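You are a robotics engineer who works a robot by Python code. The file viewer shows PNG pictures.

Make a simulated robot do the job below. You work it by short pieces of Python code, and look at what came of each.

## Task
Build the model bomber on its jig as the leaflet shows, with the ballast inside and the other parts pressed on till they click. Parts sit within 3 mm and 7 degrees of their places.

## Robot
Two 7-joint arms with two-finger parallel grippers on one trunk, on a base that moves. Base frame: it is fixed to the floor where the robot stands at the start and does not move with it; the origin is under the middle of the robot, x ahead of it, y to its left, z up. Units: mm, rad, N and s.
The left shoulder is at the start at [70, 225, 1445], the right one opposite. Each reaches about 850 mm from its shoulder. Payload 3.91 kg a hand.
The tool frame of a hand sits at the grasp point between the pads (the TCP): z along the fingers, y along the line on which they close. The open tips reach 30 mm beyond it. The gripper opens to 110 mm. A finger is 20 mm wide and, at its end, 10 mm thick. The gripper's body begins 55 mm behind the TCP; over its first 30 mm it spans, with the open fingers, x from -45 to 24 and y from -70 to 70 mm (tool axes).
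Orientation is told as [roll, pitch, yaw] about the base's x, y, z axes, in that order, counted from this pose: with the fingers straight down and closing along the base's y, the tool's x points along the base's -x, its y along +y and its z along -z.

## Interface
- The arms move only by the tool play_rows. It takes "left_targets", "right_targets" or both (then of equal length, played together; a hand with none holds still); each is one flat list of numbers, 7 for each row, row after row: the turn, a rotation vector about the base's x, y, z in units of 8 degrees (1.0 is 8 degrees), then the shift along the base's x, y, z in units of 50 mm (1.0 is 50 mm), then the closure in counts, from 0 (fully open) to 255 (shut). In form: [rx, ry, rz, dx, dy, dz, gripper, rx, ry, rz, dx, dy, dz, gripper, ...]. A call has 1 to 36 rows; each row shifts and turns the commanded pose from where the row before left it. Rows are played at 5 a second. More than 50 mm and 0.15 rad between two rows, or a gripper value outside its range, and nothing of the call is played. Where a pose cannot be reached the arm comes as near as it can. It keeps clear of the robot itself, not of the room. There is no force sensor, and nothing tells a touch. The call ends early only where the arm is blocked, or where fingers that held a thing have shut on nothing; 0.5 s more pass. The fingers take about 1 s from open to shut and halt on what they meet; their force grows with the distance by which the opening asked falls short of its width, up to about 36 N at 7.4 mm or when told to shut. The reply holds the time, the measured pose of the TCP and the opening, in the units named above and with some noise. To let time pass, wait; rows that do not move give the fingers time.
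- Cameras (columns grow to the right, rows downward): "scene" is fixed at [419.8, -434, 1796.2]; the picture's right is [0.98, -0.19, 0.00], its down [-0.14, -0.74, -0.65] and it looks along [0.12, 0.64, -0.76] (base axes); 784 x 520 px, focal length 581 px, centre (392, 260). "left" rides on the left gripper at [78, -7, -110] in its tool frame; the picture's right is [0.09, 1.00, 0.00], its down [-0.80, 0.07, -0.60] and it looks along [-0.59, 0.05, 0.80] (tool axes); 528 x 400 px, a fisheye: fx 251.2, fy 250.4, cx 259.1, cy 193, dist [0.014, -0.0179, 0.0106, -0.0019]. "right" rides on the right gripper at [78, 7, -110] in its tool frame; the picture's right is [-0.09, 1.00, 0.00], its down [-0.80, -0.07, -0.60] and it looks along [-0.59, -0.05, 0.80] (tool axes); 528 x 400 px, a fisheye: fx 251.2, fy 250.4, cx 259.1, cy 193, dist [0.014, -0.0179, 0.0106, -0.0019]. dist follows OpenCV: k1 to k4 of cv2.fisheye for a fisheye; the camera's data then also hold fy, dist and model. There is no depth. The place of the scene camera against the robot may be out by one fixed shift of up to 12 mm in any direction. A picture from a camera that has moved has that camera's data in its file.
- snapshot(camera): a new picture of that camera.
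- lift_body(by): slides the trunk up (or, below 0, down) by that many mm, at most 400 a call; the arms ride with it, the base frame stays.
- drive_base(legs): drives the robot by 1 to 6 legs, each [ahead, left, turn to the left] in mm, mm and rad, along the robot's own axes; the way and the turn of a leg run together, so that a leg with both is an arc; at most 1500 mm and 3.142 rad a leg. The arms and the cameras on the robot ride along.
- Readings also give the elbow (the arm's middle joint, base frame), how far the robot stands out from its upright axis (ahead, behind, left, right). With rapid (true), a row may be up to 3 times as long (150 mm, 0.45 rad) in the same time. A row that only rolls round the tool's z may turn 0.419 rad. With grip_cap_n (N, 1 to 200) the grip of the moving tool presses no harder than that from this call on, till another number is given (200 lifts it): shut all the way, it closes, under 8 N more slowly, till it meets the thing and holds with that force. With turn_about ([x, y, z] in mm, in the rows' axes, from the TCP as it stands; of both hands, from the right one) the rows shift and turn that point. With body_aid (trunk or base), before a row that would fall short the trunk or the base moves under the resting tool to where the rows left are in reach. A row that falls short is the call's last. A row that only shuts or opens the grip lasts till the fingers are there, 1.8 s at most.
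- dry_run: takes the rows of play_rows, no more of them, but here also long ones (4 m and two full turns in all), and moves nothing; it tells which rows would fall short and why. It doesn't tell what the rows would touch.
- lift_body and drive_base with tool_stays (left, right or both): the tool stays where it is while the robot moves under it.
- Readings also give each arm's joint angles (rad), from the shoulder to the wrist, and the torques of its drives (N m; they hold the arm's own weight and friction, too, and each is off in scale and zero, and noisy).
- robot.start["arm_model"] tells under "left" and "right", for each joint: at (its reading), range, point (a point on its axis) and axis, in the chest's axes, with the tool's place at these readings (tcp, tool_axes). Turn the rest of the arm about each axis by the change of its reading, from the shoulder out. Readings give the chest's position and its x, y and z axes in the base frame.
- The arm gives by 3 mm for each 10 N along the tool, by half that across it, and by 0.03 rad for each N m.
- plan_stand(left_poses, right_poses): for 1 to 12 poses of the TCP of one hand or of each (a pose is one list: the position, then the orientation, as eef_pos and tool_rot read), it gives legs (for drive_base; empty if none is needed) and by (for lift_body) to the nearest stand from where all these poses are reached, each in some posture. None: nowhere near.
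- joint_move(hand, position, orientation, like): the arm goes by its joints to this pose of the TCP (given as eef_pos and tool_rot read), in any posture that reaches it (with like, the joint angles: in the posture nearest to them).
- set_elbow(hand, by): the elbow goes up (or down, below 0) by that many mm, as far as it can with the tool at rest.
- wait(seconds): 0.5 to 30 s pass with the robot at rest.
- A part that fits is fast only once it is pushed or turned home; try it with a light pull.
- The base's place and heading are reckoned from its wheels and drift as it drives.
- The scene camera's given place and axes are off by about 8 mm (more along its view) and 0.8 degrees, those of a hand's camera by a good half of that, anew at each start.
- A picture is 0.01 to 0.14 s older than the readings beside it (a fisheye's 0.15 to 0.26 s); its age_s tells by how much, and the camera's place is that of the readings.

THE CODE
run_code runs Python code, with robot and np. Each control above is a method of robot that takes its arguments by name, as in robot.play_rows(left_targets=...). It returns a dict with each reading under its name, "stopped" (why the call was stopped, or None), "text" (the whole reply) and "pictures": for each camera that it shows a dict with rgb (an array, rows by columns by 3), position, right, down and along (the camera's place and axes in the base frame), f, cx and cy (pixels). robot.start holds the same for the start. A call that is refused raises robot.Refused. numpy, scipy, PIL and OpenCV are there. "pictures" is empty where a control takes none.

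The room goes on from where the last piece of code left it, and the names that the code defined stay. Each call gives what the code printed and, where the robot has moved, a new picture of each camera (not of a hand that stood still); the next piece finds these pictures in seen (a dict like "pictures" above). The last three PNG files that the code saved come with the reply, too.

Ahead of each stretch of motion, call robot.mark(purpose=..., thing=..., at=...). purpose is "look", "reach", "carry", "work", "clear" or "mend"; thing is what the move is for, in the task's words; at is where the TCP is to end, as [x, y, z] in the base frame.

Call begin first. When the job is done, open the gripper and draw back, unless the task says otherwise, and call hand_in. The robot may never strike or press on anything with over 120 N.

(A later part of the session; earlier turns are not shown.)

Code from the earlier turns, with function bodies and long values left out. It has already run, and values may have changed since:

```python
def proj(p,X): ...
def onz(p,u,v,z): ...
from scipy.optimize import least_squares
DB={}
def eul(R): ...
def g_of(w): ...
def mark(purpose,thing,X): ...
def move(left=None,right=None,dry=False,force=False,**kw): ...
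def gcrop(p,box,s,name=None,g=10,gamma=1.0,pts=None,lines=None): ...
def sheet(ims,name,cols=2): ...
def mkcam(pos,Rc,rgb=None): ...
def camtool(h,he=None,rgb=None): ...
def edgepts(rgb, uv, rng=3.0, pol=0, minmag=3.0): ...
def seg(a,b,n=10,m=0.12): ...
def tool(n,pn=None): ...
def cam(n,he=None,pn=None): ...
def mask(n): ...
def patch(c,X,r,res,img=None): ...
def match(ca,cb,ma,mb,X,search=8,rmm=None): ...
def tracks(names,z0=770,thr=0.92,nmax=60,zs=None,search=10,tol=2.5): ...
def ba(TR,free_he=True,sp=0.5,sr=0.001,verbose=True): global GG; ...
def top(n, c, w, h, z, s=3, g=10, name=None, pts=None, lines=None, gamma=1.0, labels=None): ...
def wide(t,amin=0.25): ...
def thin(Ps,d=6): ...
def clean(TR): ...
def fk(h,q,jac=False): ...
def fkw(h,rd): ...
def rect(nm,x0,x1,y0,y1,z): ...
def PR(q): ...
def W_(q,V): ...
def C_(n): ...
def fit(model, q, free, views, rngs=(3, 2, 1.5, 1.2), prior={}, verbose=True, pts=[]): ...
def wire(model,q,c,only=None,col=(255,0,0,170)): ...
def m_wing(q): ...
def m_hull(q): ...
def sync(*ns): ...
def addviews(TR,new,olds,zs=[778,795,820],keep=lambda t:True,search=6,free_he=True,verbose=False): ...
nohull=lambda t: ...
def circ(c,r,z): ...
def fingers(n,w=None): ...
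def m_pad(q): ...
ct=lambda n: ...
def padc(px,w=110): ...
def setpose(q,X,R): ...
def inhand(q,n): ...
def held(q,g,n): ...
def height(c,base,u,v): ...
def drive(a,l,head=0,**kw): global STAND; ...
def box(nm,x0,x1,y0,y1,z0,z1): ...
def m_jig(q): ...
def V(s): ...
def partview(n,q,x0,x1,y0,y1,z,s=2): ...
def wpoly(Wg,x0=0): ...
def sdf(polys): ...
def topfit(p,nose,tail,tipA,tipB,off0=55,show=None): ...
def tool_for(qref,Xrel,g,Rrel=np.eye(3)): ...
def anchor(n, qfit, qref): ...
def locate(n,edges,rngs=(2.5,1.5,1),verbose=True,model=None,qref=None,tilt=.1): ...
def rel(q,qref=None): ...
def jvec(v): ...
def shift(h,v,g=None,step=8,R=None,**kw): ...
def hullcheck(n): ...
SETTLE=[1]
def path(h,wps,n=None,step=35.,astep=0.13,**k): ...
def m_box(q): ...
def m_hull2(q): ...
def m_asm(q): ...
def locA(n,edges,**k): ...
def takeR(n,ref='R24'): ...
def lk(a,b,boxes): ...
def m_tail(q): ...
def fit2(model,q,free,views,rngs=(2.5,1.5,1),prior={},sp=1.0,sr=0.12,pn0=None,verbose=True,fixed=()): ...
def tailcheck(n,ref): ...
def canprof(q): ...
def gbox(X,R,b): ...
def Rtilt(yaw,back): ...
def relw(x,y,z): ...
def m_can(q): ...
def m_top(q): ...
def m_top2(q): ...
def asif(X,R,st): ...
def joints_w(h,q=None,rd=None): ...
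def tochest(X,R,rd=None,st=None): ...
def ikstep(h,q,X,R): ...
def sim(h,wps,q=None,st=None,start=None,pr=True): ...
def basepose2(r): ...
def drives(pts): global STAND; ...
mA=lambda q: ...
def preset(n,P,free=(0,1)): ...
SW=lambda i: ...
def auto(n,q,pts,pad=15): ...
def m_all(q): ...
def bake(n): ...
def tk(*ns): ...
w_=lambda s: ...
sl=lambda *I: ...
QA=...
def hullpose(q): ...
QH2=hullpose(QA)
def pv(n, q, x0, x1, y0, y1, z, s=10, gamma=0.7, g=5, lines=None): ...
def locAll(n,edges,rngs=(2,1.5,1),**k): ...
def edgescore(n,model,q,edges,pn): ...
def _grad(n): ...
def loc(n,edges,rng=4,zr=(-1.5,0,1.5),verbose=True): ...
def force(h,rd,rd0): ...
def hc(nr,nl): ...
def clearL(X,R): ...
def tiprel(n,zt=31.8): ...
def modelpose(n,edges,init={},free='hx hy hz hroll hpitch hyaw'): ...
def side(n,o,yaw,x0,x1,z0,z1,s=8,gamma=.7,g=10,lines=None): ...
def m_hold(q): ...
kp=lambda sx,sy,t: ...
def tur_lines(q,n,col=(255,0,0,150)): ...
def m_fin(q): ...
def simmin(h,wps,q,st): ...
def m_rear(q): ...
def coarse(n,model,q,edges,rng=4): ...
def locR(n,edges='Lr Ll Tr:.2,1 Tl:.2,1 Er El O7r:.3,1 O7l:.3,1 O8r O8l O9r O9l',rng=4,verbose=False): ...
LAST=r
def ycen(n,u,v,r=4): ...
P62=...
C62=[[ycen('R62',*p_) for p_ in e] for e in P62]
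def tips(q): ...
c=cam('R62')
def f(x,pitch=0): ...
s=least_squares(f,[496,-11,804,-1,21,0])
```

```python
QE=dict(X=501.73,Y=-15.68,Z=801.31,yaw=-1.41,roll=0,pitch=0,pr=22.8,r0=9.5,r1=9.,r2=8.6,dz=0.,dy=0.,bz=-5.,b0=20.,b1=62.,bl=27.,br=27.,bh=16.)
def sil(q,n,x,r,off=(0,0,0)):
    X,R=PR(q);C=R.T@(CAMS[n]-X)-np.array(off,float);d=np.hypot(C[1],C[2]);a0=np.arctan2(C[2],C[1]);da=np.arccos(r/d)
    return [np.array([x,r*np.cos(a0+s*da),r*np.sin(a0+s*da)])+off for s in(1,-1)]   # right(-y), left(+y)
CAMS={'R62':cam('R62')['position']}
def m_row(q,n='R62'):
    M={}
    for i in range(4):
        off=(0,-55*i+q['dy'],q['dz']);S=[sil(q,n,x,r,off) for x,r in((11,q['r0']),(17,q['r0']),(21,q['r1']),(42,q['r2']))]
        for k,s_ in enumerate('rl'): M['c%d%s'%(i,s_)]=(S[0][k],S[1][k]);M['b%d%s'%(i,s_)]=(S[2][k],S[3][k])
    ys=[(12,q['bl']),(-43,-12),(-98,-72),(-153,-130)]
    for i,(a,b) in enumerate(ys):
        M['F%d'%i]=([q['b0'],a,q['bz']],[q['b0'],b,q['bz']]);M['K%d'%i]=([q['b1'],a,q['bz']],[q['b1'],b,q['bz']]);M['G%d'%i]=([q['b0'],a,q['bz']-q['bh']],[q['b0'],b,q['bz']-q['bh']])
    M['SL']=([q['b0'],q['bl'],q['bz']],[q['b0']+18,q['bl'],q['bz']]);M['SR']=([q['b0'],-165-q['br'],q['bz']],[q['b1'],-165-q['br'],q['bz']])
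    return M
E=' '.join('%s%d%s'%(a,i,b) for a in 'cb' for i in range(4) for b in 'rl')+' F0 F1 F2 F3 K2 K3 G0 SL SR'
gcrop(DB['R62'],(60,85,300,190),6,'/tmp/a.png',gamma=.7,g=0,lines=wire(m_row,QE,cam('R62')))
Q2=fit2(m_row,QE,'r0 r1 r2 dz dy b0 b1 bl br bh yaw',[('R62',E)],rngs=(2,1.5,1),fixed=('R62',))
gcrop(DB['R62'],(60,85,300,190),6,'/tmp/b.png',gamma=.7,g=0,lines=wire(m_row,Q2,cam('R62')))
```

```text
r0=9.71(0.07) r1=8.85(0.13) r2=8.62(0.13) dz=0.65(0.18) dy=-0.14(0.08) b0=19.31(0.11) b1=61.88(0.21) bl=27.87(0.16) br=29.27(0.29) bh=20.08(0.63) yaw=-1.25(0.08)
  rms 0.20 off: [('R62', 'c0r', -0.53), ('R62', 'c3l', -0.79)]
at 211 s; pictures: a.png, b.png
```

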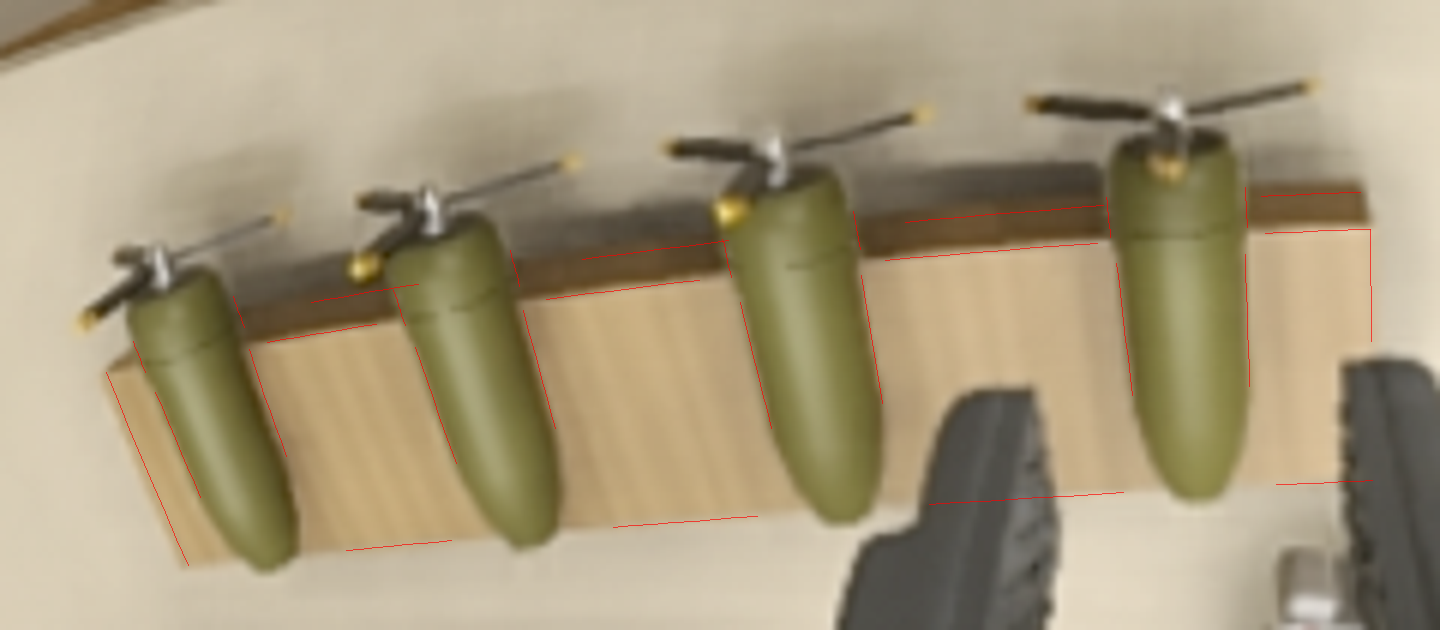

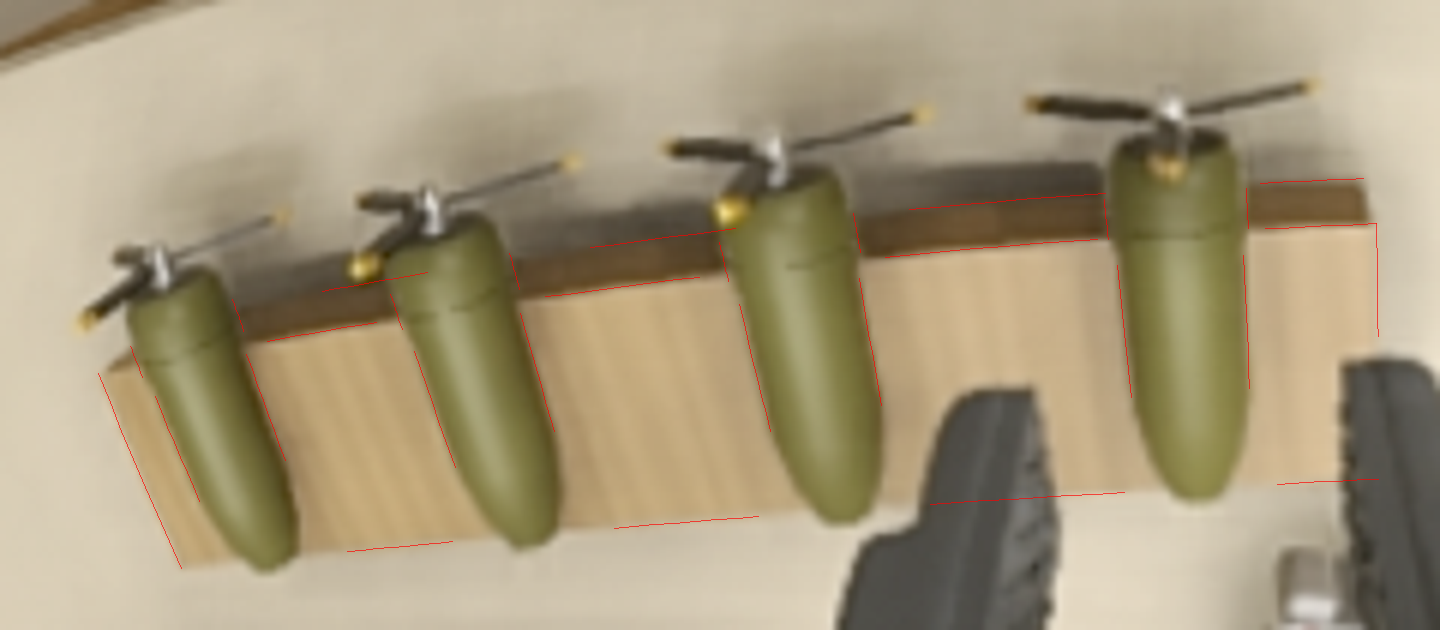

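```python
out=[]
for n in DB:
    try:
        c_=cam(n)
    except Exception as e: continue
    for i in (0,3):
        X=W_(QE,[30,-55*i,0]);uv=proj(c_,X);d=X-c_['position']
        if 10<uv[0]<518 and 5<uv[1]<390 and not(uv[1]>205 and 70<uv[0]<450) and np.hypot(uv[0]-261,uv[1]-197)<270 and np.linalg.norm(d)<520:
            print(n,i,uv.round(0),'dist %.0f elev %.0f az %.0f'%(np.linalg.norm(d),np.degrees(np.arcsin(-d[2]/np.linalg.norm(d))),np.degrees(np.arctan2(d[1],d[0]))))
print(list(DB.keys())[:12])
```

```text
L0 0 [362.  58.] dist 287 elev 68 az 43
L0 3 [237. 136.] dist 290 elev 66 az -50
R0 3 [478. 153.] dist 502 elev 36 az 22
L1 0 [293.  31.] dist 267 elev 83 az 102
L1 3 [134.  24.] dist 297 elev 63 az -95
R1 3 [444.  75.] dist 390 elev 50 az 80
L2 0 [333.  34.] dist 283 elev 74 az 117
R2 3 [441. 111.] dist 405 elev 48 az 79
L3 0 [384.  40.] dist 171 elev 63 az 117
R3 3 [495. 151.] dist 327 elev 34 az 79
R3b 3 [495. 151.] dist 327 elev 34 az 79
L4 3 [493.  93.] dist 250 elev 39 az -179
L7 3 [464.  80.] dist 276 elev 46 az -179
R8 0 [483. 133.] dist 372 elev 38 az 71
R8 3 [377. 125.] dist 271 elev 58 az 50
R24 0 [ 62. 131.] dist 334 elev 43 az -78
R25 0 [ 62. 131.] dist 334 elev 43 az -78
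R26 0 [ 62. 131.] dist 334 elev 43 az -78
R27 0 [ 62. 131.] dist 334 elev 43 az -78
R28 0 [ 62. 131.] dist 334 elev 43 az -78
R29 0 [ 62. 131.] dist 334 elev 43 az -78
R30 0 [ 62. 131.] dist 334 elev 43 az -78
R31 0 [ 63. 132.] dist 334 elev 43 az -78
L31 0 [ 47. 146.] dist 376 elev 38 az -177
L32 0 [ 15. 296.] dist 501 elev 19 az -178
L35 0 [ 22. 296.] dist 508 elev 20 az -177
L36 0 [ 24. 296.] dist 510 elev 20 az -177
R61 3 [88. 43.] dist 214 elev 53 az -100
R62 0 [257. 137.] dist 217 elev 66 az -7
R62 3 [ 96. 154.] dist 277 elev 45 az -64
['L0', 'R0', 'L1', 'R1', 'L2', 'R2', 'L3', 'R3', 'R3b', 'L4', 'R4', 'L5']
at 211 s; pictures: none, as the robot has not moved
```

```python
ims=[gcrop(DB['L3'],(320,0,440,90),6,gamma=.7,g=0),gcrop(DB['L4'],(440,30,528,150),6,gamma=.7,g=0),gcrop(DB['R3'],(460,110,528,190),8,gamma=.7,g=0),gcrop(DB['L0'],(300,20,400,110),7,gamma=.7,g=0)]
sheet(ims,'/tmp/a.png')
gcrop(DB['L73'],(0,20,130,110),9,'/tmp/b.png',gamma=.7,g=0)
```

```text
at 211 s; pictures: a.png, b.png
```

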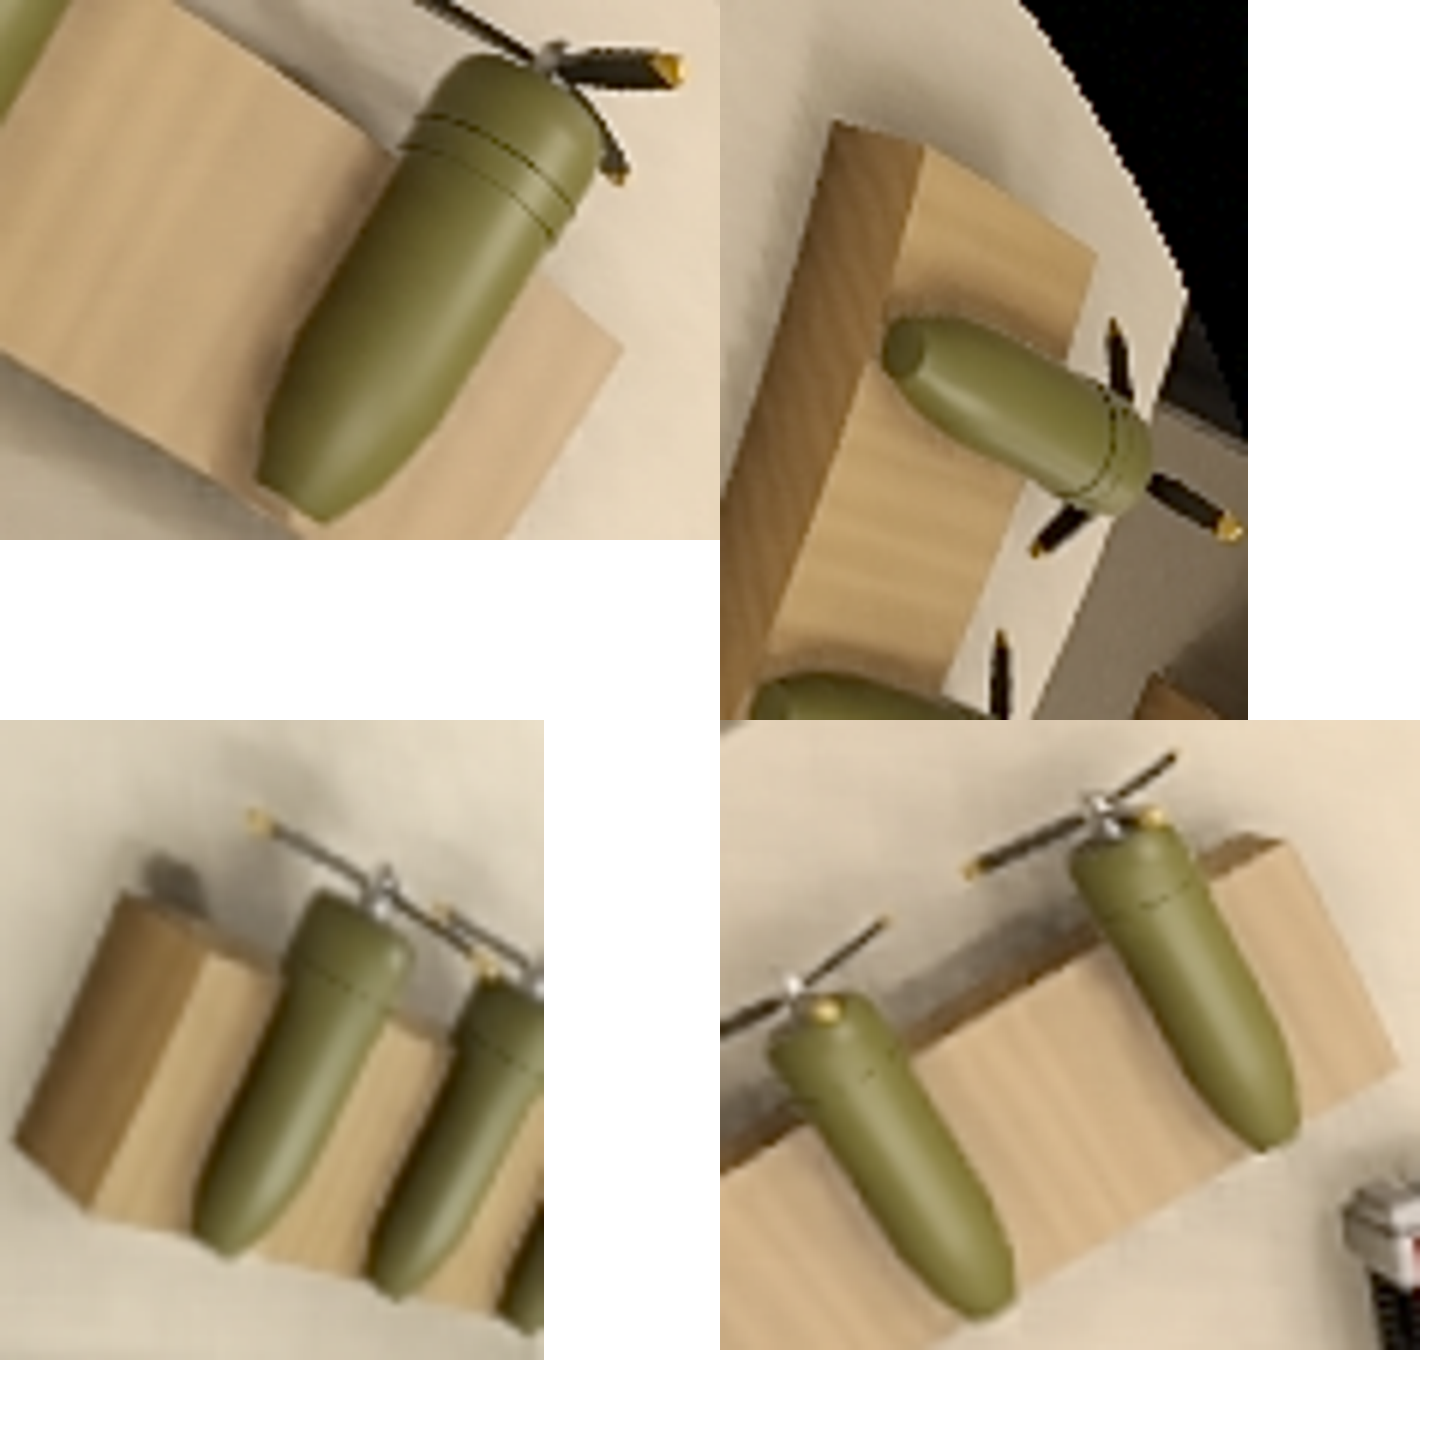

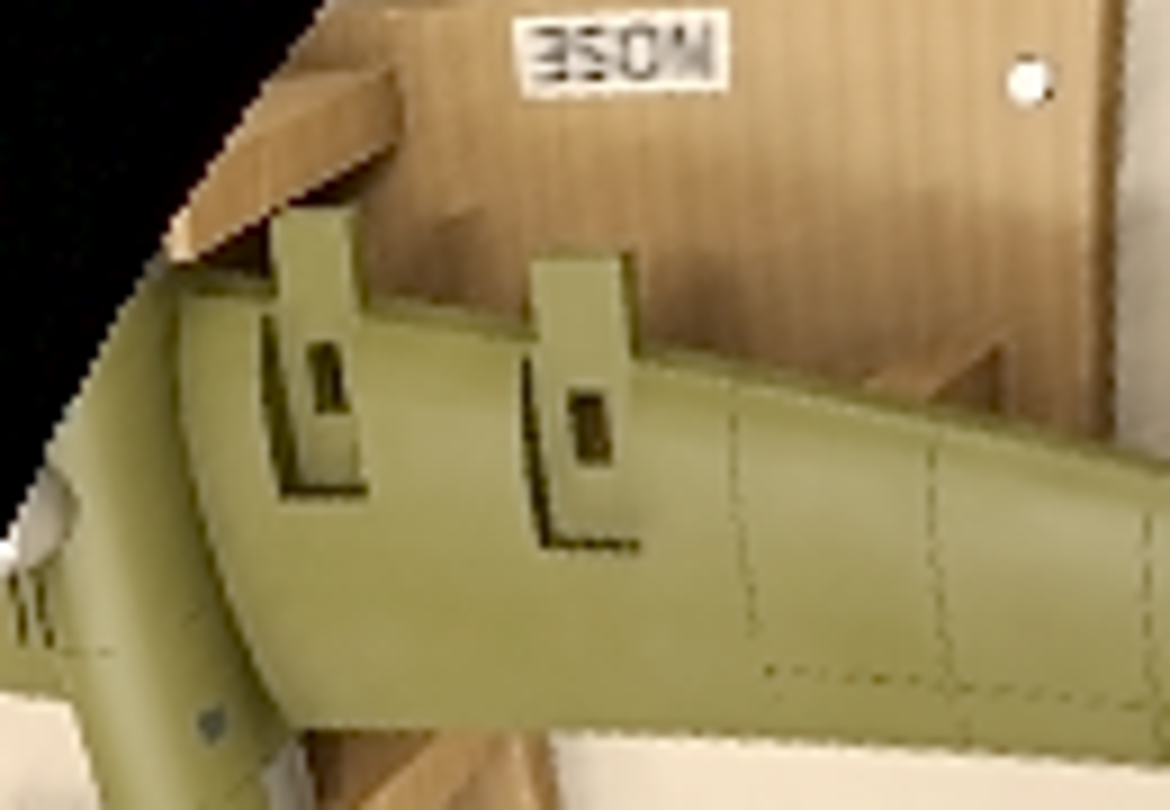

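```python
cv_=lambda box,s,x,y:(box[0]+(x+.5)/s-.5,box[1]+(y+.5)/s-.5)
O={'R3':{'FRt':(207,232),'KRt':(88,490),'FRb':(127,170),'KRb':(14,420),'t3_1':(258,102),'t3_0':(485,248)},
   'L3':{'FLt':(624,349),'t0_0':(670,70),'t0_2':(620,178),'e0':(291,502)},
   'L4':{'KRb':(113,121),'KRt':(206,144),'FRt':(378,253),'t3_0':(511,528),'t3_1':(393,324),'t3_2':(316,551),'e3':(184,349)},
   'L0':{'FLt':(563,120),'KLt':(680,346),'t0_0':(432,96),'t0_1':(249,151),'t0_2':(456,34),'t1_0':(107,290),'t1_2':(168,198)}}
BX={'R3':((460,110),8),'L3':((320,0),6),'L4':((440,30),6),'L0':((300,20),7)}
O={n:{k:cv_(*BX[n],*v) for k,v in o.items()} for n,o in O.items()}
O['R62']={'t%d_%d'%(i,k):C62[i][k] for i in range(4) for k in range(3) if C62[i][k] is not None};O['R62'].update(FLt=(288,121.8),FLb=(286.3,114.7),FRt=(76.5,146.5),KRt=(89.8,179.2))
O['R61']={'KLt':(358,48.5),'e0':(320.7,44.8),'e1':(236.5,47.8),'e2':(157.5,60)}
def pts_(q):
    P={}
    for i in range(4):
        for k in range(3): P['t%d_%d'%(i,k)]=tips(q)[k]+[0,-q['sp']*i,0]
        P['e%d'%i]=np.array([q['xe'],-q['sp']*i,q['ze']])
    for a,x in(('F',q['b0']),('K',q['b1'])):
        for b,y in(('L',q['bl']),('R',-3*q['sp']-q['br'])):
            for c_,z in(('t',q['bz']),('b',q['bz']-q['bh'])): P[a+b+c_]=np.array([x,y,z])
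    return P
q=dict(Q2,sp=55.,xe=61.,ze=0.);fr='X Y Z yaw pr sp xe ze b0 b1 bl br bz bh'.split();ns=[n for n in O if n!='R62']
def f(x):
    q.update(zip(fr,x));P=pts_(q);r=[]
    for n in O:
        d=x[len(fr)+4*ns.index(n):][:4] if n in ns else np.zeros(4)
        qq=dict(q,X=q['X']+d[0],Y=q['Y']+d[1],Z=q['Z']+d[2],yaw=q['yaw']+d[3])
        for k,uv in O[n].items(): r+=list((proj(cam(n),W_(qq,P[k]))-uv)/.4)
        r+=list(d/[8,8,1.,1.])
    return np.array(r)
s=least_squares(f,np.r_[[q[k] for k in fr],np.zeros(4*len(ns))]);sd=np.sqrt(np.diag(np.linalg.inv(s.jac.T@s.jac)))
print(' '.join('%s=%.2f(%.2f)'%(k,v,d) for k,v,d in zip(fr,s.x,sd)));print(ns,s.x[len(fr):].reshape(-1,4).round(1));print(np.sqrt(np.mean(s.fun**2)),np.abs(s.fun).max());f(s.x);QE=dict(q)
```

```text
X=501.05(0.60) Y=-15.66(0.18) Z=803.59(1.98) yaw=-1.29(0.08) pr=22.58(0.26) sp=54.50(0.56) xe=58.20(0.76) ze=0.08(0.53) b0=18.73(0.27) b1=60.20(0.69) bl=27.11(0.36) br=27.12(0.41) bz=-4.03(0.28) bh=19.20(0.46)
['R3', 'L3', 'L4', 'L0', 'R61'] [[ 3.5  1.2 -0.9 -0.2]
 [ 3.   4.5 -0.3  0.4]
 [ 4.4  3.3  0.8  0.5]
 [ 1.8  4.8  0.2  0.9]
 [ 0.  -0.4  0.   0.2]]
0.6338408961323067 2.0029084565778277
at 211 s; pictures: none, as the robot has not moved
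```

```python
SLOT=[np.array(v) for v in[(-15.13,-93.9,-6.6),(-22.08,-44,-6.8),(-22.08,44,-6.8),(-15.13,93.9,-6.6)]]
ks=list(DB.keys());print(ks)
for n in ks[ks.index('L31'):]:
    try: c_=cam(n)
    except Exception as e: continue
    s_=''
    for i in range(4):
        X=W_(QH2,SLOT[i]);uv=proj(c_,X);d=X-c_['position']
        if 15<uv[0]<513 and 15<uv[1]<200 and np.hypot(uv[0]-261,uv[1]-197)<265 and np.linalg.norm(d)<300:
            s_+=' | %d %s d%.0f lat%.0f fa%.0f'%(i,uv.round(0),np.linalg.norm(d),np.degrees(np.arctan2(d[1],-d[2])),np.degrees(np.arctan2(d[0],-d[2])))
    if s_: print(n,s_)
```

```text
['L0', 'R0', 'L1', 'R1', 'L2', 'R2', 'L3', 'R3', 'R3b', 'L4', 'R4', 'L5', 'R5', 'L6', 'R6', 'L7', 'R7', 'L8', 'R8', 'L9', 'R9', 'R10', 'R11', 'R12', 'R13', 'R14', 'R15', 'R16', 'R17', 'R18', 'R19', 'R20', 'R21', 'R22', 'R23', 'L10', 'L11', 'R24', 'L12', 'R25', 'L13', 'R26', 'R27', 'L14', 'R28', 'L15', 'R29', 'L16', 'R30', 'L17', 'L18', 'L19', 'L20', 'L21', 'L22', 'L23', 'L24', 'L25', 'L26', 'L27', 'L28', 'L29', 'R31', 'L30', 'R32', 'L31', 'R33', 'L32', 'R34', 'L33', 'R35', 'L34', 'R36', 'L35', 'R37', 'L36', 'R38', 'L37', 'R39', 'L38', 'R40', 'R41', 'L39', 'R42', 'L40', 'R43', 'L41', 'R44', 'L42', 'R45', 'L43', 'L37h', 'L38h', 'L43h', 'R46', 'L44', 'R47', 'L45', 'L46', 'L47', 'L48', 'L49', 'L50', 'L51', 'L52', 'L53', 'L54', 'L55', 'L56', 'Sa', 'Sb', 'S8', 'L57', 'L58', 'L59', 'L60', 'R48', 'L61', 'R49', 'L62', 'R50', 'L63', 'R51', 'R52', 'L64', 'R53', 'R54', 'R55', 'R56', 'R57', 'R58', 'R59', 'R60', 'R61', 'L65', 'L64h', 'L65h', 'L66', 'L67', 'L68', 'L69', 'L70', 'L71', 'L72', 'R62', 'L73']
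R41  | 0 [131. 113.] d206 lat-31 fa12 | 1 [189.  92.] d184 lat-18 fa11 | 2 [315.  80.] d178 lat11 fa12 | 3 [381.  89.] d195 lat26 fa14
L39  | 1 [ 66. 154.] d285 lat-44 fa22 | 2 [138. 157.] d236 lat-28 fa23 | 3 [190. 167.] d222 lat-15 fa25
R42  | 0 [126. 112.] d196 lat-32 fa12 | 1 [186.  90.] d175 lat-18 fa10 | 2 [320.  77.] d171 lat12 fa11 | 3 [388.  89.] d189 lat28 fa14
L40  | 1 [ 66. 154.] d285 lat-44 fa22 | 2 [138. 157.] d236 lat-28 fa23 | 3 [190. 167.] d222 lat-15 fa25
R43  | 0 [121. 116.] d190 lat-33 fa13 | 1 [183.  93.] d167 lat-19 fa11 | 2 [322.  81.] d163 lat13 fa12 | 3 [393.  92.] d181 lat29 fa15
L41  | 1 [ 66. 154.] d285 lat-44 fa22 | 2 [138. 157.] d236 lat-28 fa23 | 3 [190. 167.] d222 lat-15 fa25
R44  | 0 [121. 116.] d190 lat-33 fa13 | 1 [183.  93.] d167 lat-19 fa11 | 2 [322.  81.] d163 lat13 fa12 | 3 [393.  92.] d181 lat29 fa15
L42  | 1 [ 66. 154.] d285 lat-44 fa22 | 2 [138. 157.] d236 lat-28 fa23 | 3 [190. 167.] d222 lat-15 fa25
R45  | 0 [121. 116.] d190 lat-33 fa13 | 1 [183.  93.] d167 lat-18 fa11 | 2 [323.  81.] d163 lat13 fa12 | 3 [393.  93.] d182 lat29 fa15
L43  | 1 [ 66. 154.] d285 lat-44 fa22 | 2 [138. 157.] d236 lat-28 fa23 | 3 [190. 167.] d222 lat-15 fa25
R46  | 0 [119. 116.] d189 lat-34 fa13 | 1 [182.  93.] d166 lat-19 fa11 | 2 [323.  80.] d161 lat13 fa12 | 3 [394.  92.] d180 lat29 fa15
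L44  | 1 [ 66. 154.] d285 lat-44 fa22 | 2 [138. 157.] d236 lat-28 fa23 | 3 [190. 167.] d222 lat-15 fa25
L45  | 0 [143. 159.] d218 lat-25 fa18 | 1 [200. 154.] d202 lat-11 fa16 | 2 [310. 164.] d204 lat15 fa17 | 3 [363. 178.] d224 lat28 fa19
L46  | 0 [141. 162.] d215 lat-25 fa18 | 1 [200. 157.] d198 lat-11 fa17 | 2 [311. 167.] d201 lat15 fa18 | 3 [365. 181.] d221 lat28 fa20
L47  | 0 [138. 163.] d208 lat-26 fa19 | 1 [198. 159.] d190 lat-12 fa17 | 2 [314. 170.] d194 lat16 fa18 | 3 [370. 184.] d215 lat30 fa20
L48  | 0 [137. 165.] d205 lat-26 fa19 | 1 [198. 160.] d187 lat-12 fa18 | 2 [316. 171.] d191 lat16 fa18 | 3 [371. 185.] d212 lat30 fa21
L49  | 0 [139. 164.] d207 lat-26 fa19 | 1 [199. 159.] d190 lat-12 fa17 | 2 [315. 169.] d194 lat16 fa18 | 3 [370. 184.] d215 lat30 fa20
L50  | 0 [140. 158.] d208 lat-28 fa30 | 1 [200. 154.] d190 lat-13 fa28 | 2 [316. 164.] d193 lat17 fa29 | 3 [371. 178.] d215 lat32 fa31
L51  | 0 [139. 158.] d208 lat-28 fa30 | 1 [199. 154.] d190 lat-13 fa28 | 2 [315. 164.] d193 lat17 fa29 | 3 [370. 178.] d215 lat31 fa31
L52  | 0 [142. 153.] d216 lat-27 fa28 | 1 [200. 149.] d198 lat-13 fa27 | 2 [312. 159.] d200 lat16 fa28 | 3 [366. 173.] d221 lat30 fa30
L53  | 0 [138. 159.] d207 lat-29 fa30 | 1 [198. 155.] d188 lat-14 fa28 | 2 [316. 165.] d191 lat17 fa29 | 3 [371. 179.] d213 lat31 fa31
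L54  | 0 [138. 159.] d206 lat-29 fa30 | 1 [198. 155.] d188 lat-14 fa28 | 2 [316. 165.] d191 lat17 fa29 | 3 [372. 179.] d212 lat32 fa32
L55  | 0 [138. 159.] d206 lat-29 fa30 | 1 [199. 154.] d188 lat-13 fa28 | 2 [316. 164.] d191 lat17 fa29 | 3 [372. 179.] d213 lat32 fa32
L56  | 0 [138. 159.] d206 lat-29 fa30 | 1 [198. 154.] d188 lat-13 fa28 | 2 [316. 165.] d191 lat17 fa29 | 3 [371. 179.] d213 lat32 fa31
L57  | 0 [145. 152.] d216 lat-26 fa28 | 1 [203. 148.] d199 lat-12 fa27 | 2 [314. 158.] d203 lat16 fa27 | 3 [367. 172.] d224 lat30 fa30
L58  | 0 [139. 160.] d206 lat-28 fa30 | 1 [199. 156.] d188 lat-13 fa29 | 2 [317. 167.] d192 lat18 fa30 | 3 [372. 181.] d214 lat32 fa32
L59  | 0 [138. 161.] d205 lat-29 fa30 | 1 [199. 156.] d187 lat-13 fa29 | 2 [317. 166.] d191 lat17 fa29 | 3 [372. 180.] d213 lat32 fa32
R52  | 0 [145. 134.] d222 lat-32 fa29 | 1 [198. 118.] d201 lat-18 fa27 | 2 [312. 107.] d196 lat11 fa28 | 3 [371. 114.] d213 lat26 fa30
R53  | 0 [145. 140.] d218 lat-32 fa30 | 1 [199. 124.] d196 lat-18 fa29 | 2 [315. 114.] d192 lat11 fa30 | 3 [375. 120.] d210 lat27 fa32
R54  | 0 [145. 143.] d219 lat-33 fa31 | 1 [199. 127.] d197 lat-19 fa30 | 2 [315. 117.] d192 lat11 fa30 | 3 [374. 123.] d210 lat27 fa33
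R55  | 0 [144. 146.] d216 lat-33 fa32 | 1 [198. 130.] d194 lat-19 fa30 | 2 [316. 119.] d190 lat12 fa31 | 3 [376. 125.] d208 lat27 fa33
R56  | 0 [144. 146.] d214 lat-33 fa32 | 1 [200. 130.] d192 lat-19 fa30 | 2 [318. 119.] d188 lat12 fa31 | 3 [379. 125.] d207 lat28 fa33
R57  | 0 [141. 148.] d211 lat-34 fa32 | 1 [197. 132.] d188 lat-20 fa31 | 2 [318. 121.] d184 lat12 fa32 | 3 [380. 126.] d203 lat28 fa34
R58  | 0 [141. 149.] d211 lat-34 fa32 | 1 [196. 132.] d188 lat-19 fa31 | 2 [317. 121.] d184 lat12 fa32 | 3 [379. 126.] d203 lat28 fa34
R59  | 0 [141. 148.] d211 lat-34 fa32 | 1 [197. 132.] d188 lat-19 fa31 | 2 [318. 121.] d184 lat12 fa31 | 3 [380. 127.] d203 lat28 fa34
R60  | 0 [142. 152.] d210 lat-34 fa33 | 1 [198. 135.] d188 lat-19 fa32 | 2 [319. 124.] d184 lat13 fa32 | 3 [380. 130.] d203 lat29 fa35
at 211 s; pictures: none, as the robot has not moved
```

```python
loc('L73',sl(2,3) if False else 'wE2f wE2b wE2r wE2l wE3f wE3b wE3r wE3l wT2f wT3f A1f:.62,1 A1l:0,.4',rng=7,zr=(-3,-1.5,0,1.5))
def pocket(i,hw=9.,top=-1.):
    s=SLOT[i];L=[]
    for z,col in((s[2],(255,0,0,150)),(top,(0,0,255,150))):
        L.append((np.array([[s[0]-12,s[1]-hw,z],[s[0]+17,s[1]-hw,z],[s[0]+17,s[1]+hw,z],[s[0]-12,s[1]+hw,z]]),col))
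    L.append((s+np.array([[-5.2,-3.2,0],[5.2,-3.2,0],[5.2,3.2,0],[-5.2,3.2,0],[-5.2,-3.2,0]]),(255,0,0,150)))
    return L
ims=[]
for n,i in(('L48',2),('L48',3),('L73',2),('L73',3)):
    c_=cam(n);u,v=proj(c_,W_(QH2,SLOT[i])).round().astype(int);hs=32 if n=='L48' else 21
    ims.append(gcrop(DB[n],(u-hs,v-hs,u+hs,v+hs),700/(2*hs),gamma=.7,g=0,lines=[(proj(c_,W_(QH2,a)),col) for a,col in pocket(i)]))
sheet(ims,'/tmp/a.png')
```

```text
hx=-60.16(1.00)
  rms 0.26 off: [('L73', 'wT2f', 0.62)]
   L73 [-0.32 -1.24 -0.34] [ 0.02  0.06 -0.32]
at 211 s; pictures: a.png
```

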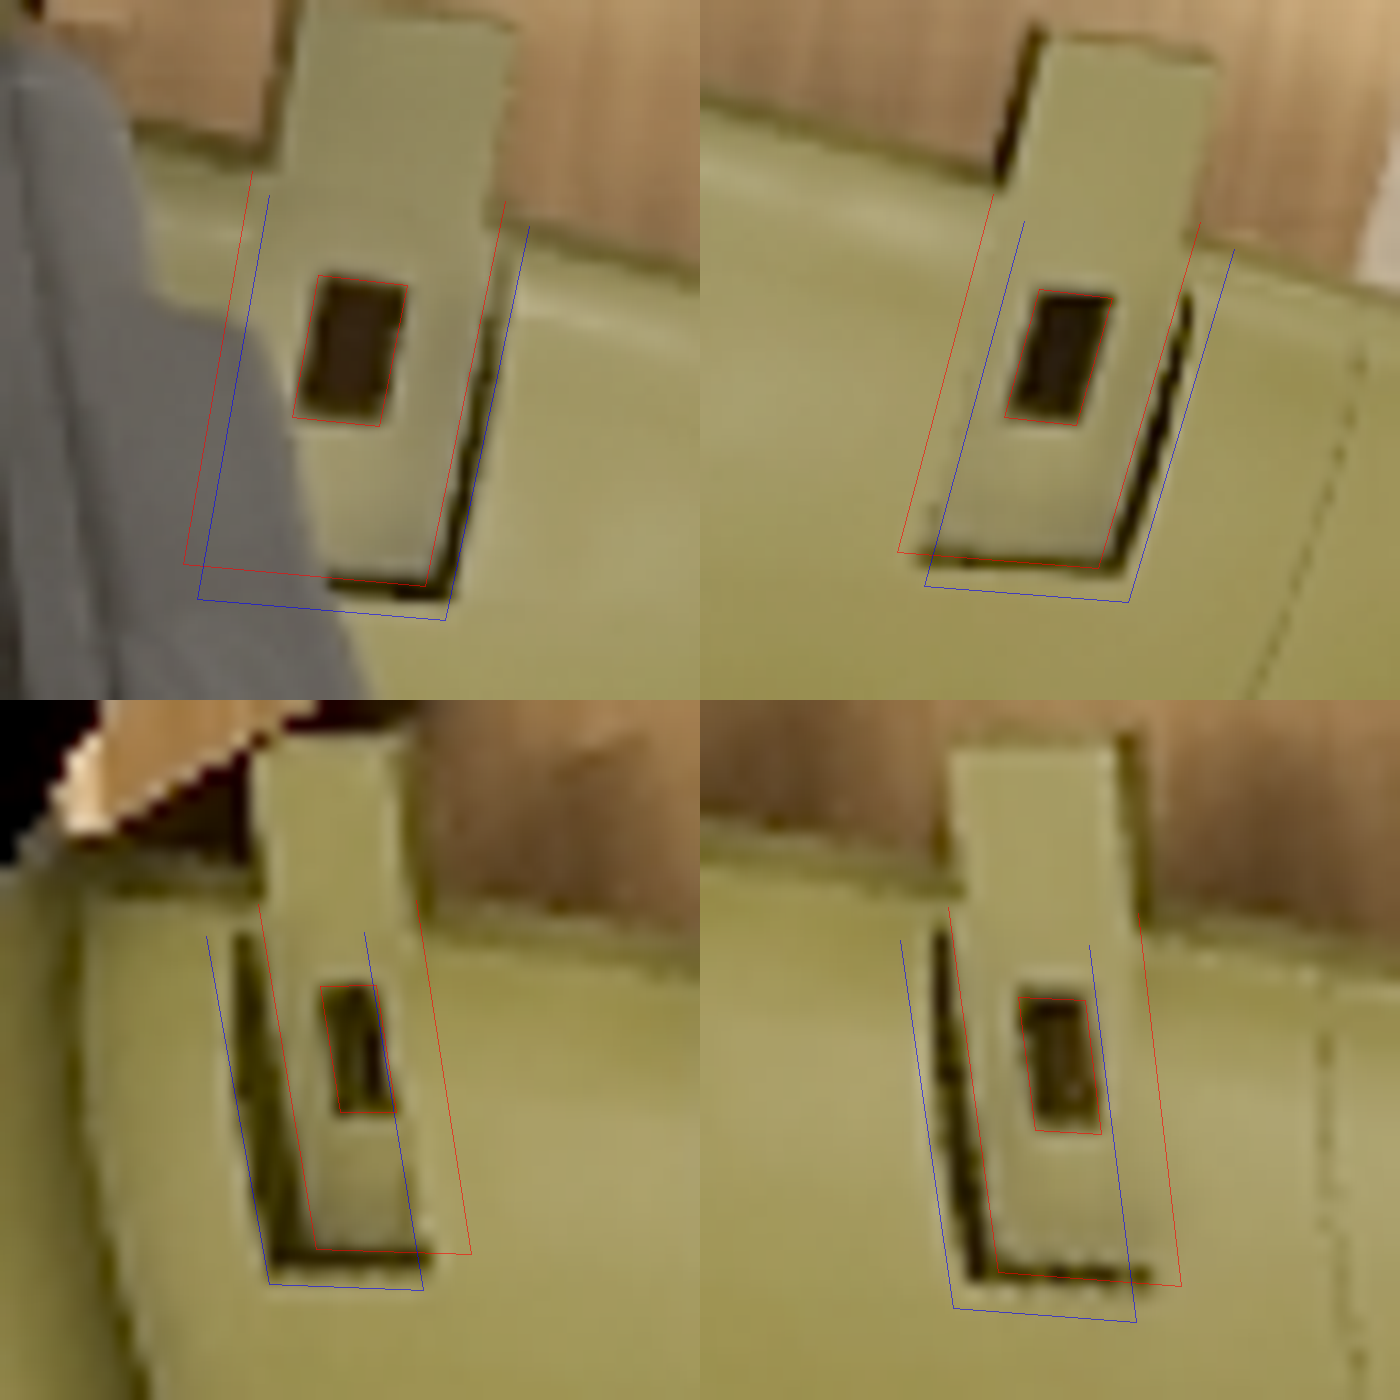

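```python
ENG=[W_(QE,[31,-55*i,0]) for i in range(4)];print(np.round(ENG,1))
def route(i,tilt,arc=25,zc=912):
    R=Rtilt(-1.3,tilt);z=R[:,2];e=ENG[i]-31*z+[0,0,-3];s=W_(QH2,SLOT[3-i]+[-12,0,3])-31*z
    up=e+[0,0,30];mid=(e+s)/2+[arc,0,0];mid[2]=zc;ov=s.copy();ov[2]=zc-12
    return [(e,R),(up,R),(mid,R),(ov,R),(s,R),(ov,R),(mid,R)]
for tilt in (0,6,10):
    for arc in (25,55):
        print('tilt',tilt,'arc',arc);q_=LAST['right_joint angles']
        for i in range(4): q_=simmin('right',route(i,tilt,arc),q_,None)
q_=sim('right',route(0,8,40))
```

```text
[[ 532.   -16.4  803.6]
 [ 530.8  -71.3  803.6]
 [ 529.6 -126.3  803.6]
 [ 528.3 -181.3  803.6]]
tilt 0 arc 25
  end [-0.15 -0.04  0.13  1.76 -0.4  -1.61  0.51] min q2 -0.14 q6 -1.61 max|q5| 0.72 minq4 1.10
  end [-0.16 -0.07  0.32  1.78 -0.52 -1.61  0.44] min q2 -0.10 q6 -1.61 max|q5| 0.73 minq4 1.28
  end [-0.11 -0.11  0.57  1.76 -0.65 -1.62  0.32] min q2 -0.11 q6 -1.62 max|q5| 0.78 minq4 1.16
  end [-0.04 -0.08  0.75  1.69 -0.75 -1.62  0.25] min q2 -0.10 q6 -1.62 max|q5| 0.82 minq4 0.95
tilt 0 arc 55
  end [-0.05 -0.02  0.14  1.66 -0.38 -1.62  0.49] min q2 -0.14 q6 -1.62 max|q5| 0.72 minq4 1.10
  end [-0.07 -0.04  0.31  1.69 -0.49 -1.62  0.43] min q2 -0.06 q6 -1.62 max|q5| 0.73 minq4 1.28
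  end [-0.03 -0.05  0.54  1.67 -0.62 -1.62  0.32] min q2 -0.06 q6 -1.62 max|q5| 0.78 minq4 1.16
  end [ 0.02 -0.02  0.7   1.6  -0.71 -1.62  0.26] min q2 -0.06 q6 -1.62 max|q5| 0.81 minq4 0.94
tilt 6 arc 25
  end [-0.23  0.03  0.05  1.83 -0.27 -1.5   0.48] min q2 -0.13 q6 -1.51 max|q5| 0.72 minq4 1.18
  end [-0.26 -0.03  0.26  1.85 -0.43 -1.49  0.42] min q2 -0.12 q6 -1.50 max|q5| 0.78 minq4 1.35
  end [-0.2  -0.1   0.54  1.83 -0.62 -1.49  0.31] min q2 -0.12 q6 -1.49 max|q5| 0.83 minq4 1.22
  end [-0.12 -0.1   0.74  1.76 -0.75 -1.5   0.25] min q2 -0.11 q6 -1.50 max|q5| 0.87 minq4 1.00
tilt 6 arc 55
  end [-0.14  0.03  0.07  1.74 -0.27 -1.51  0.46] min q2 -0.11 q6 -1.51 max|q5| 0.72 minq4 1.18
  end [-0.16 -0.01  0.26  1.77 -0.42 -1.5   0.41] min q2 -0.09 q6 -1.50 max|q5| 0.78 minq4 1.35
  end [-0.12 -0.05  0.52  1.74 -0.59 -1.5   0.32] min q2 -0.07 q6 -1.50 max|q5| 0.83 minq4 1.22
  end [-0.05 -0.04  0.7   1.68 -0.71 -1.5   0.26] min q2 -0.06 q6 -1.50 max|q5| 0.86 minq4 1.00
tilt 10 arc 25
  end [-0.29  0.08 -0.01  1.87 -0.13 -1.42  0.42] min q2 -0.16 q6 -1.49 max|q5| 0.72 minq4 1.22
  end [-0.32 -0.    0.21  1.9  -0.31 -1.4   0.37] min q2 -0.15 q6 -1.45 max|q5| 0.81 minq4 1.39
  end [-0.27 -0.1   0.52  1.87 -0.55 -1.4   0.27] min q2 -0.13 q6 -1.43 max|q5| 0.86 minq4 1.24
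  end [-0.17 -0.12  0.73  1.81 -0.71 -1.41  0.22] min q2 -0.12 q6 -1.41 max|q5| 0.90 minq4 1.03
tilt 10 arc 55
  end [-0.19  0.06  0.01  1.79 -0.15 -1.43  0.41] min q2 -0.14 q6 -1.49 max|q5| 0.72 minq4 1.22
  end [-0.22  0.01  0.21  1.81 -0.32 -1.42  0.37] min q2 -0.12 q6 -1.45 max|q5| 0.81 minq4 1.39
  end [-0.18 -0.06  0.5   1.79 -0.53 -1.41  0.28] min q2 -0.09 q6 -1.43 max|q5| 0.87 minq4 1.24
  end [-0.1  -0.06  0.69  1.72 -0.67 -1.42  0.23] min q2 -0.07 q6 -1.42 max|q5| 0.89 minq4 1.03
[528. -16. 831.] [-0.2  -0.04  0.9   1.53 -0.61 -1.2  -0.04] err 0.000 elbow(rel) [  20. -229. -297.] j5(rel) [ 186. -449. -370.]
[528. -16. 861.] [-0.16 -0.09  0.97  1.63 -0.69 -1.3  -0.04] err 0.000 elbow(rel) [  29. -215. -298.] j5(rel) [ 184. -449. -348.]
[598. 244. 912.] [-0.21  0.05  0.03  1.81 -0.21 -1.46  0.45] err 0.000 elbow(rel) [  23. -241. -297.] j5(rel) [ 309. -247. -308.]
[589. 504. 900.] [ 0.22 -0.05 -0.69  1.33  0.07 -1.45  0.87] err 0.000 elbow(rel) [ 148. -197. -288.] j5(rel) [ 370.  -20. -317.]
[589. 504. 862.] [ 0.23 -0.07 -0.69  1.2   0.06 -1.34  0.88] err 0.000 elbow(rel) [ 151. -192. -286.] j5(rel) [ 370.  -19. -347.]
[589. 504. 900.] [ 0.22 -0.05 -0.69  1.33  0.07 -1.45  0.87] err 0.000 elbow(rel) [ 148. -197. -288.] j5(rel) [ 370.  -20. -317.]
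[598. 244. 912.] [-0.21  0.05  0.03  1.81 -0.21 -1.46  0.45] err 0.000 elbow(rel) [  23. -241. -297.] j5(rel) [ 309. -247. -308.]
at 211 s; pictures: none, as the robot has not moved
```

```python
def fingers(n,w=None,zt=31,src=None):
    X,R=tool(src or n);w=DB[src or n]['w'] if w is None else w;L=[]
    for s in(-1,1): L.append(proj(cam(n),np.array([[10,s*w/2,0],[10,s*w/2,zt],[-10,s*w/2,zt],[-10,s*w/2,0]])@R.T+X));L.append(proj(cam(n),np.array([[10,s*w/2,zt],[10,s*(w/2+10),zt]])@R.T+X))
    return L
a=gcrop(DB['R62'],(185,135,335,225),8,gamma=.55,g=0,lines=fingers('R62',32))
X,R=tool('R43');u,v=proj(cam('L41'),X+20*R[:,2]).astype(int)
b=gcrop(DB['L41'],(max(0,u-40),v-45,max(0,u-40)+100,v+45),8,gamma=.55,g=0)
sheet([a,b],'/tmp/a.png',cols=1)
```

```text
at 211 s; pictures: a.png
```

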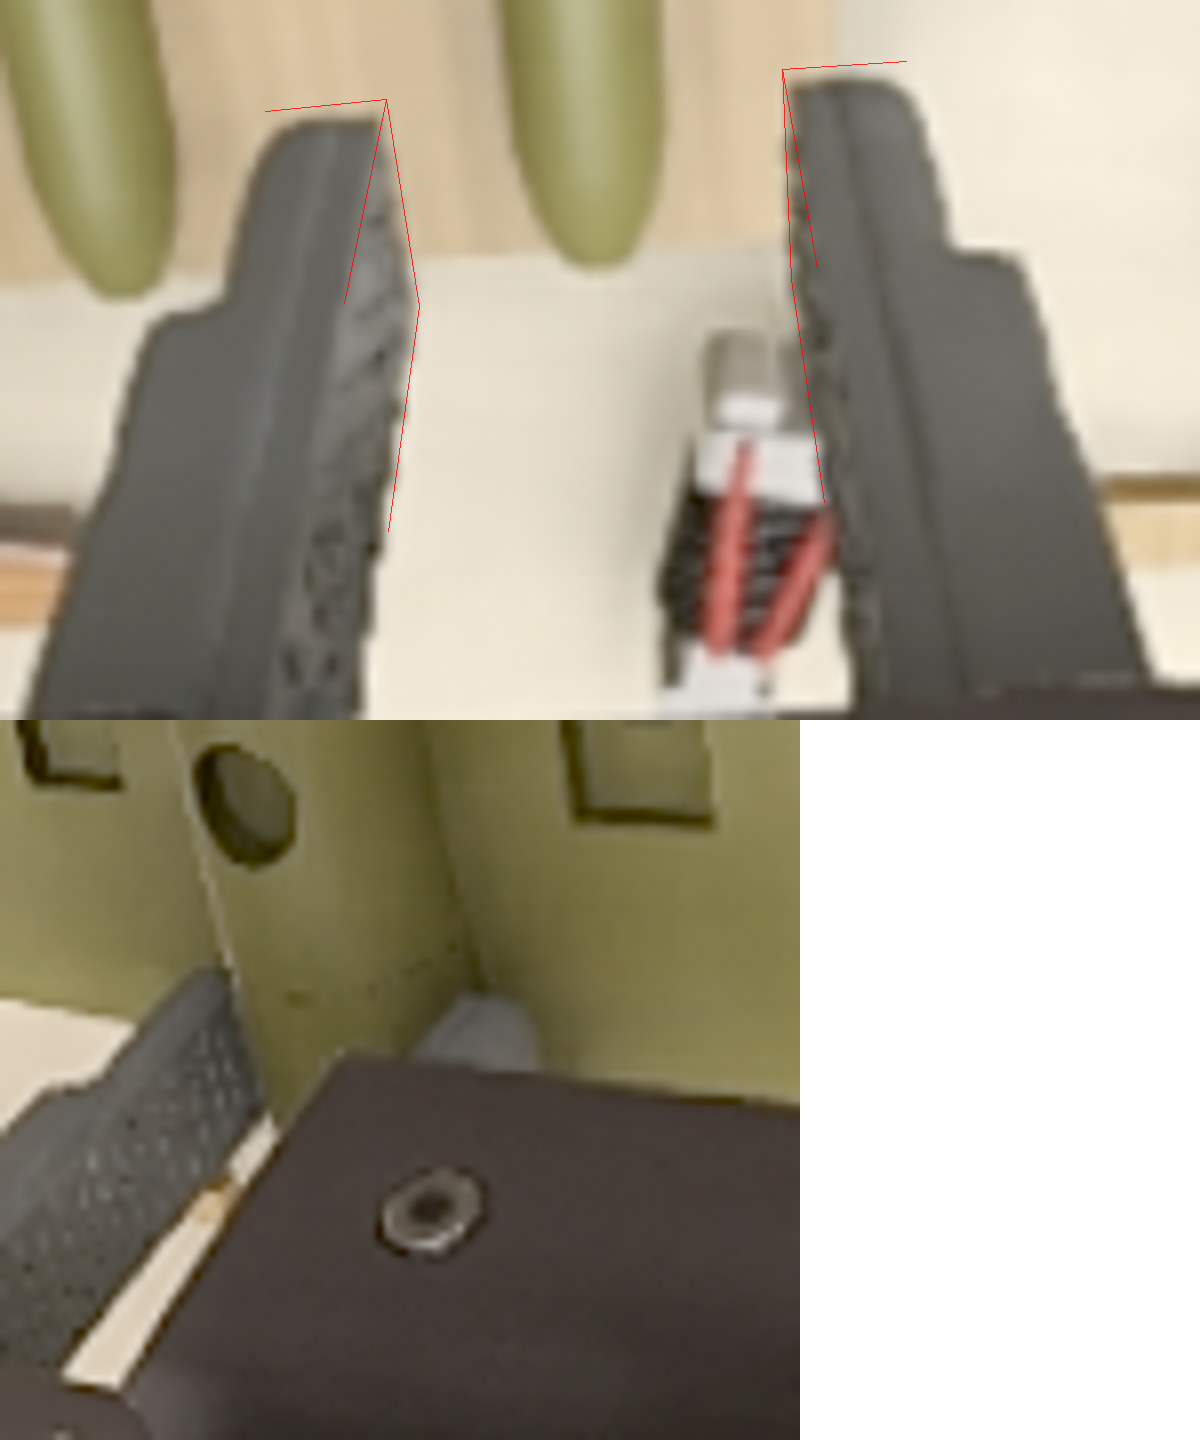

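```python
q=dict(QE,sp=55.);fr='X Y Z yaw pr xe ze b0 b1 bl br bz bh'.split()
s=least_squares(f,np.r_[[q[k] for k in fr],np.zeros(4*len(ns))]);f(s.x);QE=dict(q);print({k:round(float(v),2) for k,v in QE.items()})
TILT=9.
def egrip(qe,i=0,x=31.7,dep=2.9,up=0.):
    R=Rtilt(qe['yaw'],TILT);tip=W_(qe,[x,-55*i,-dep+10*np.sin(np.radians(TILT))+up]);return tip-31*R[:,2],R
sync('R62')
X,R=egrip(QE,0,up=8);print(X)
mark('reach','engine',egrip(QE,0)[0]);SETTLE[0]=2
r=move(right=[(X,R,g_of(28))],step=20)
tk('R63');print(tool('R63')[0],eul(tool('R63')[1]))
gcrop(DB['R63'],(130,90,340,210),6,'/tmp/a.png',gamma=.7,g=0,pts=[proj(cam('R63'),W_(QE,p_)) for p_ in pts_(QE).values()],lines=fingers('R63'))
```

```text
{'X': 501.57, 'Y': -15.74, 'Z': 801.82, 'yaw': -1.29, 'roll': 0.0, 'pitch': 0.0, 'pr': 22.79, 'r0': 9.71, 'r1': 8.85, 'r2': 8.62, 'dz': 0.65, 'dy': -0.14, 'bz': -4.09, 'b0': 18.9, 'b1': 60.77, 'bl': 27.35, 'br': 27.38, 'bh': 19.39, 'sp': 55.0, 'xe': 58.79, 'ze': 0.1}
sync right [-1.81 -0.96  3.09] [-0.16  0.1   0.87]
[528.412 -16.342 839.106]
4 rows: every row is in reach
right t=212.5 cmd [528.4 -16.3 839.1] [ 0.   -9.   -1.29] | read [528.1 -22.7 838.8] w 28.0
   q [-0.194, -0.058, 0.942, 1.553, -0.648, -1.196, -0.066] tau [1.7, 5.37, 1.57, 10.32, 0.18, 0.09, 0.07] elb [ 218.  170. 1113.] trunk 35.0
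EXTRA ["right joints allow a turn about the tool's z of: [0.873, -4.538]"]
[528.259 -17.331 837.573] [-0.181 -8.936 -1.246]
at 213 s; pictures: scene, right, a.png
```

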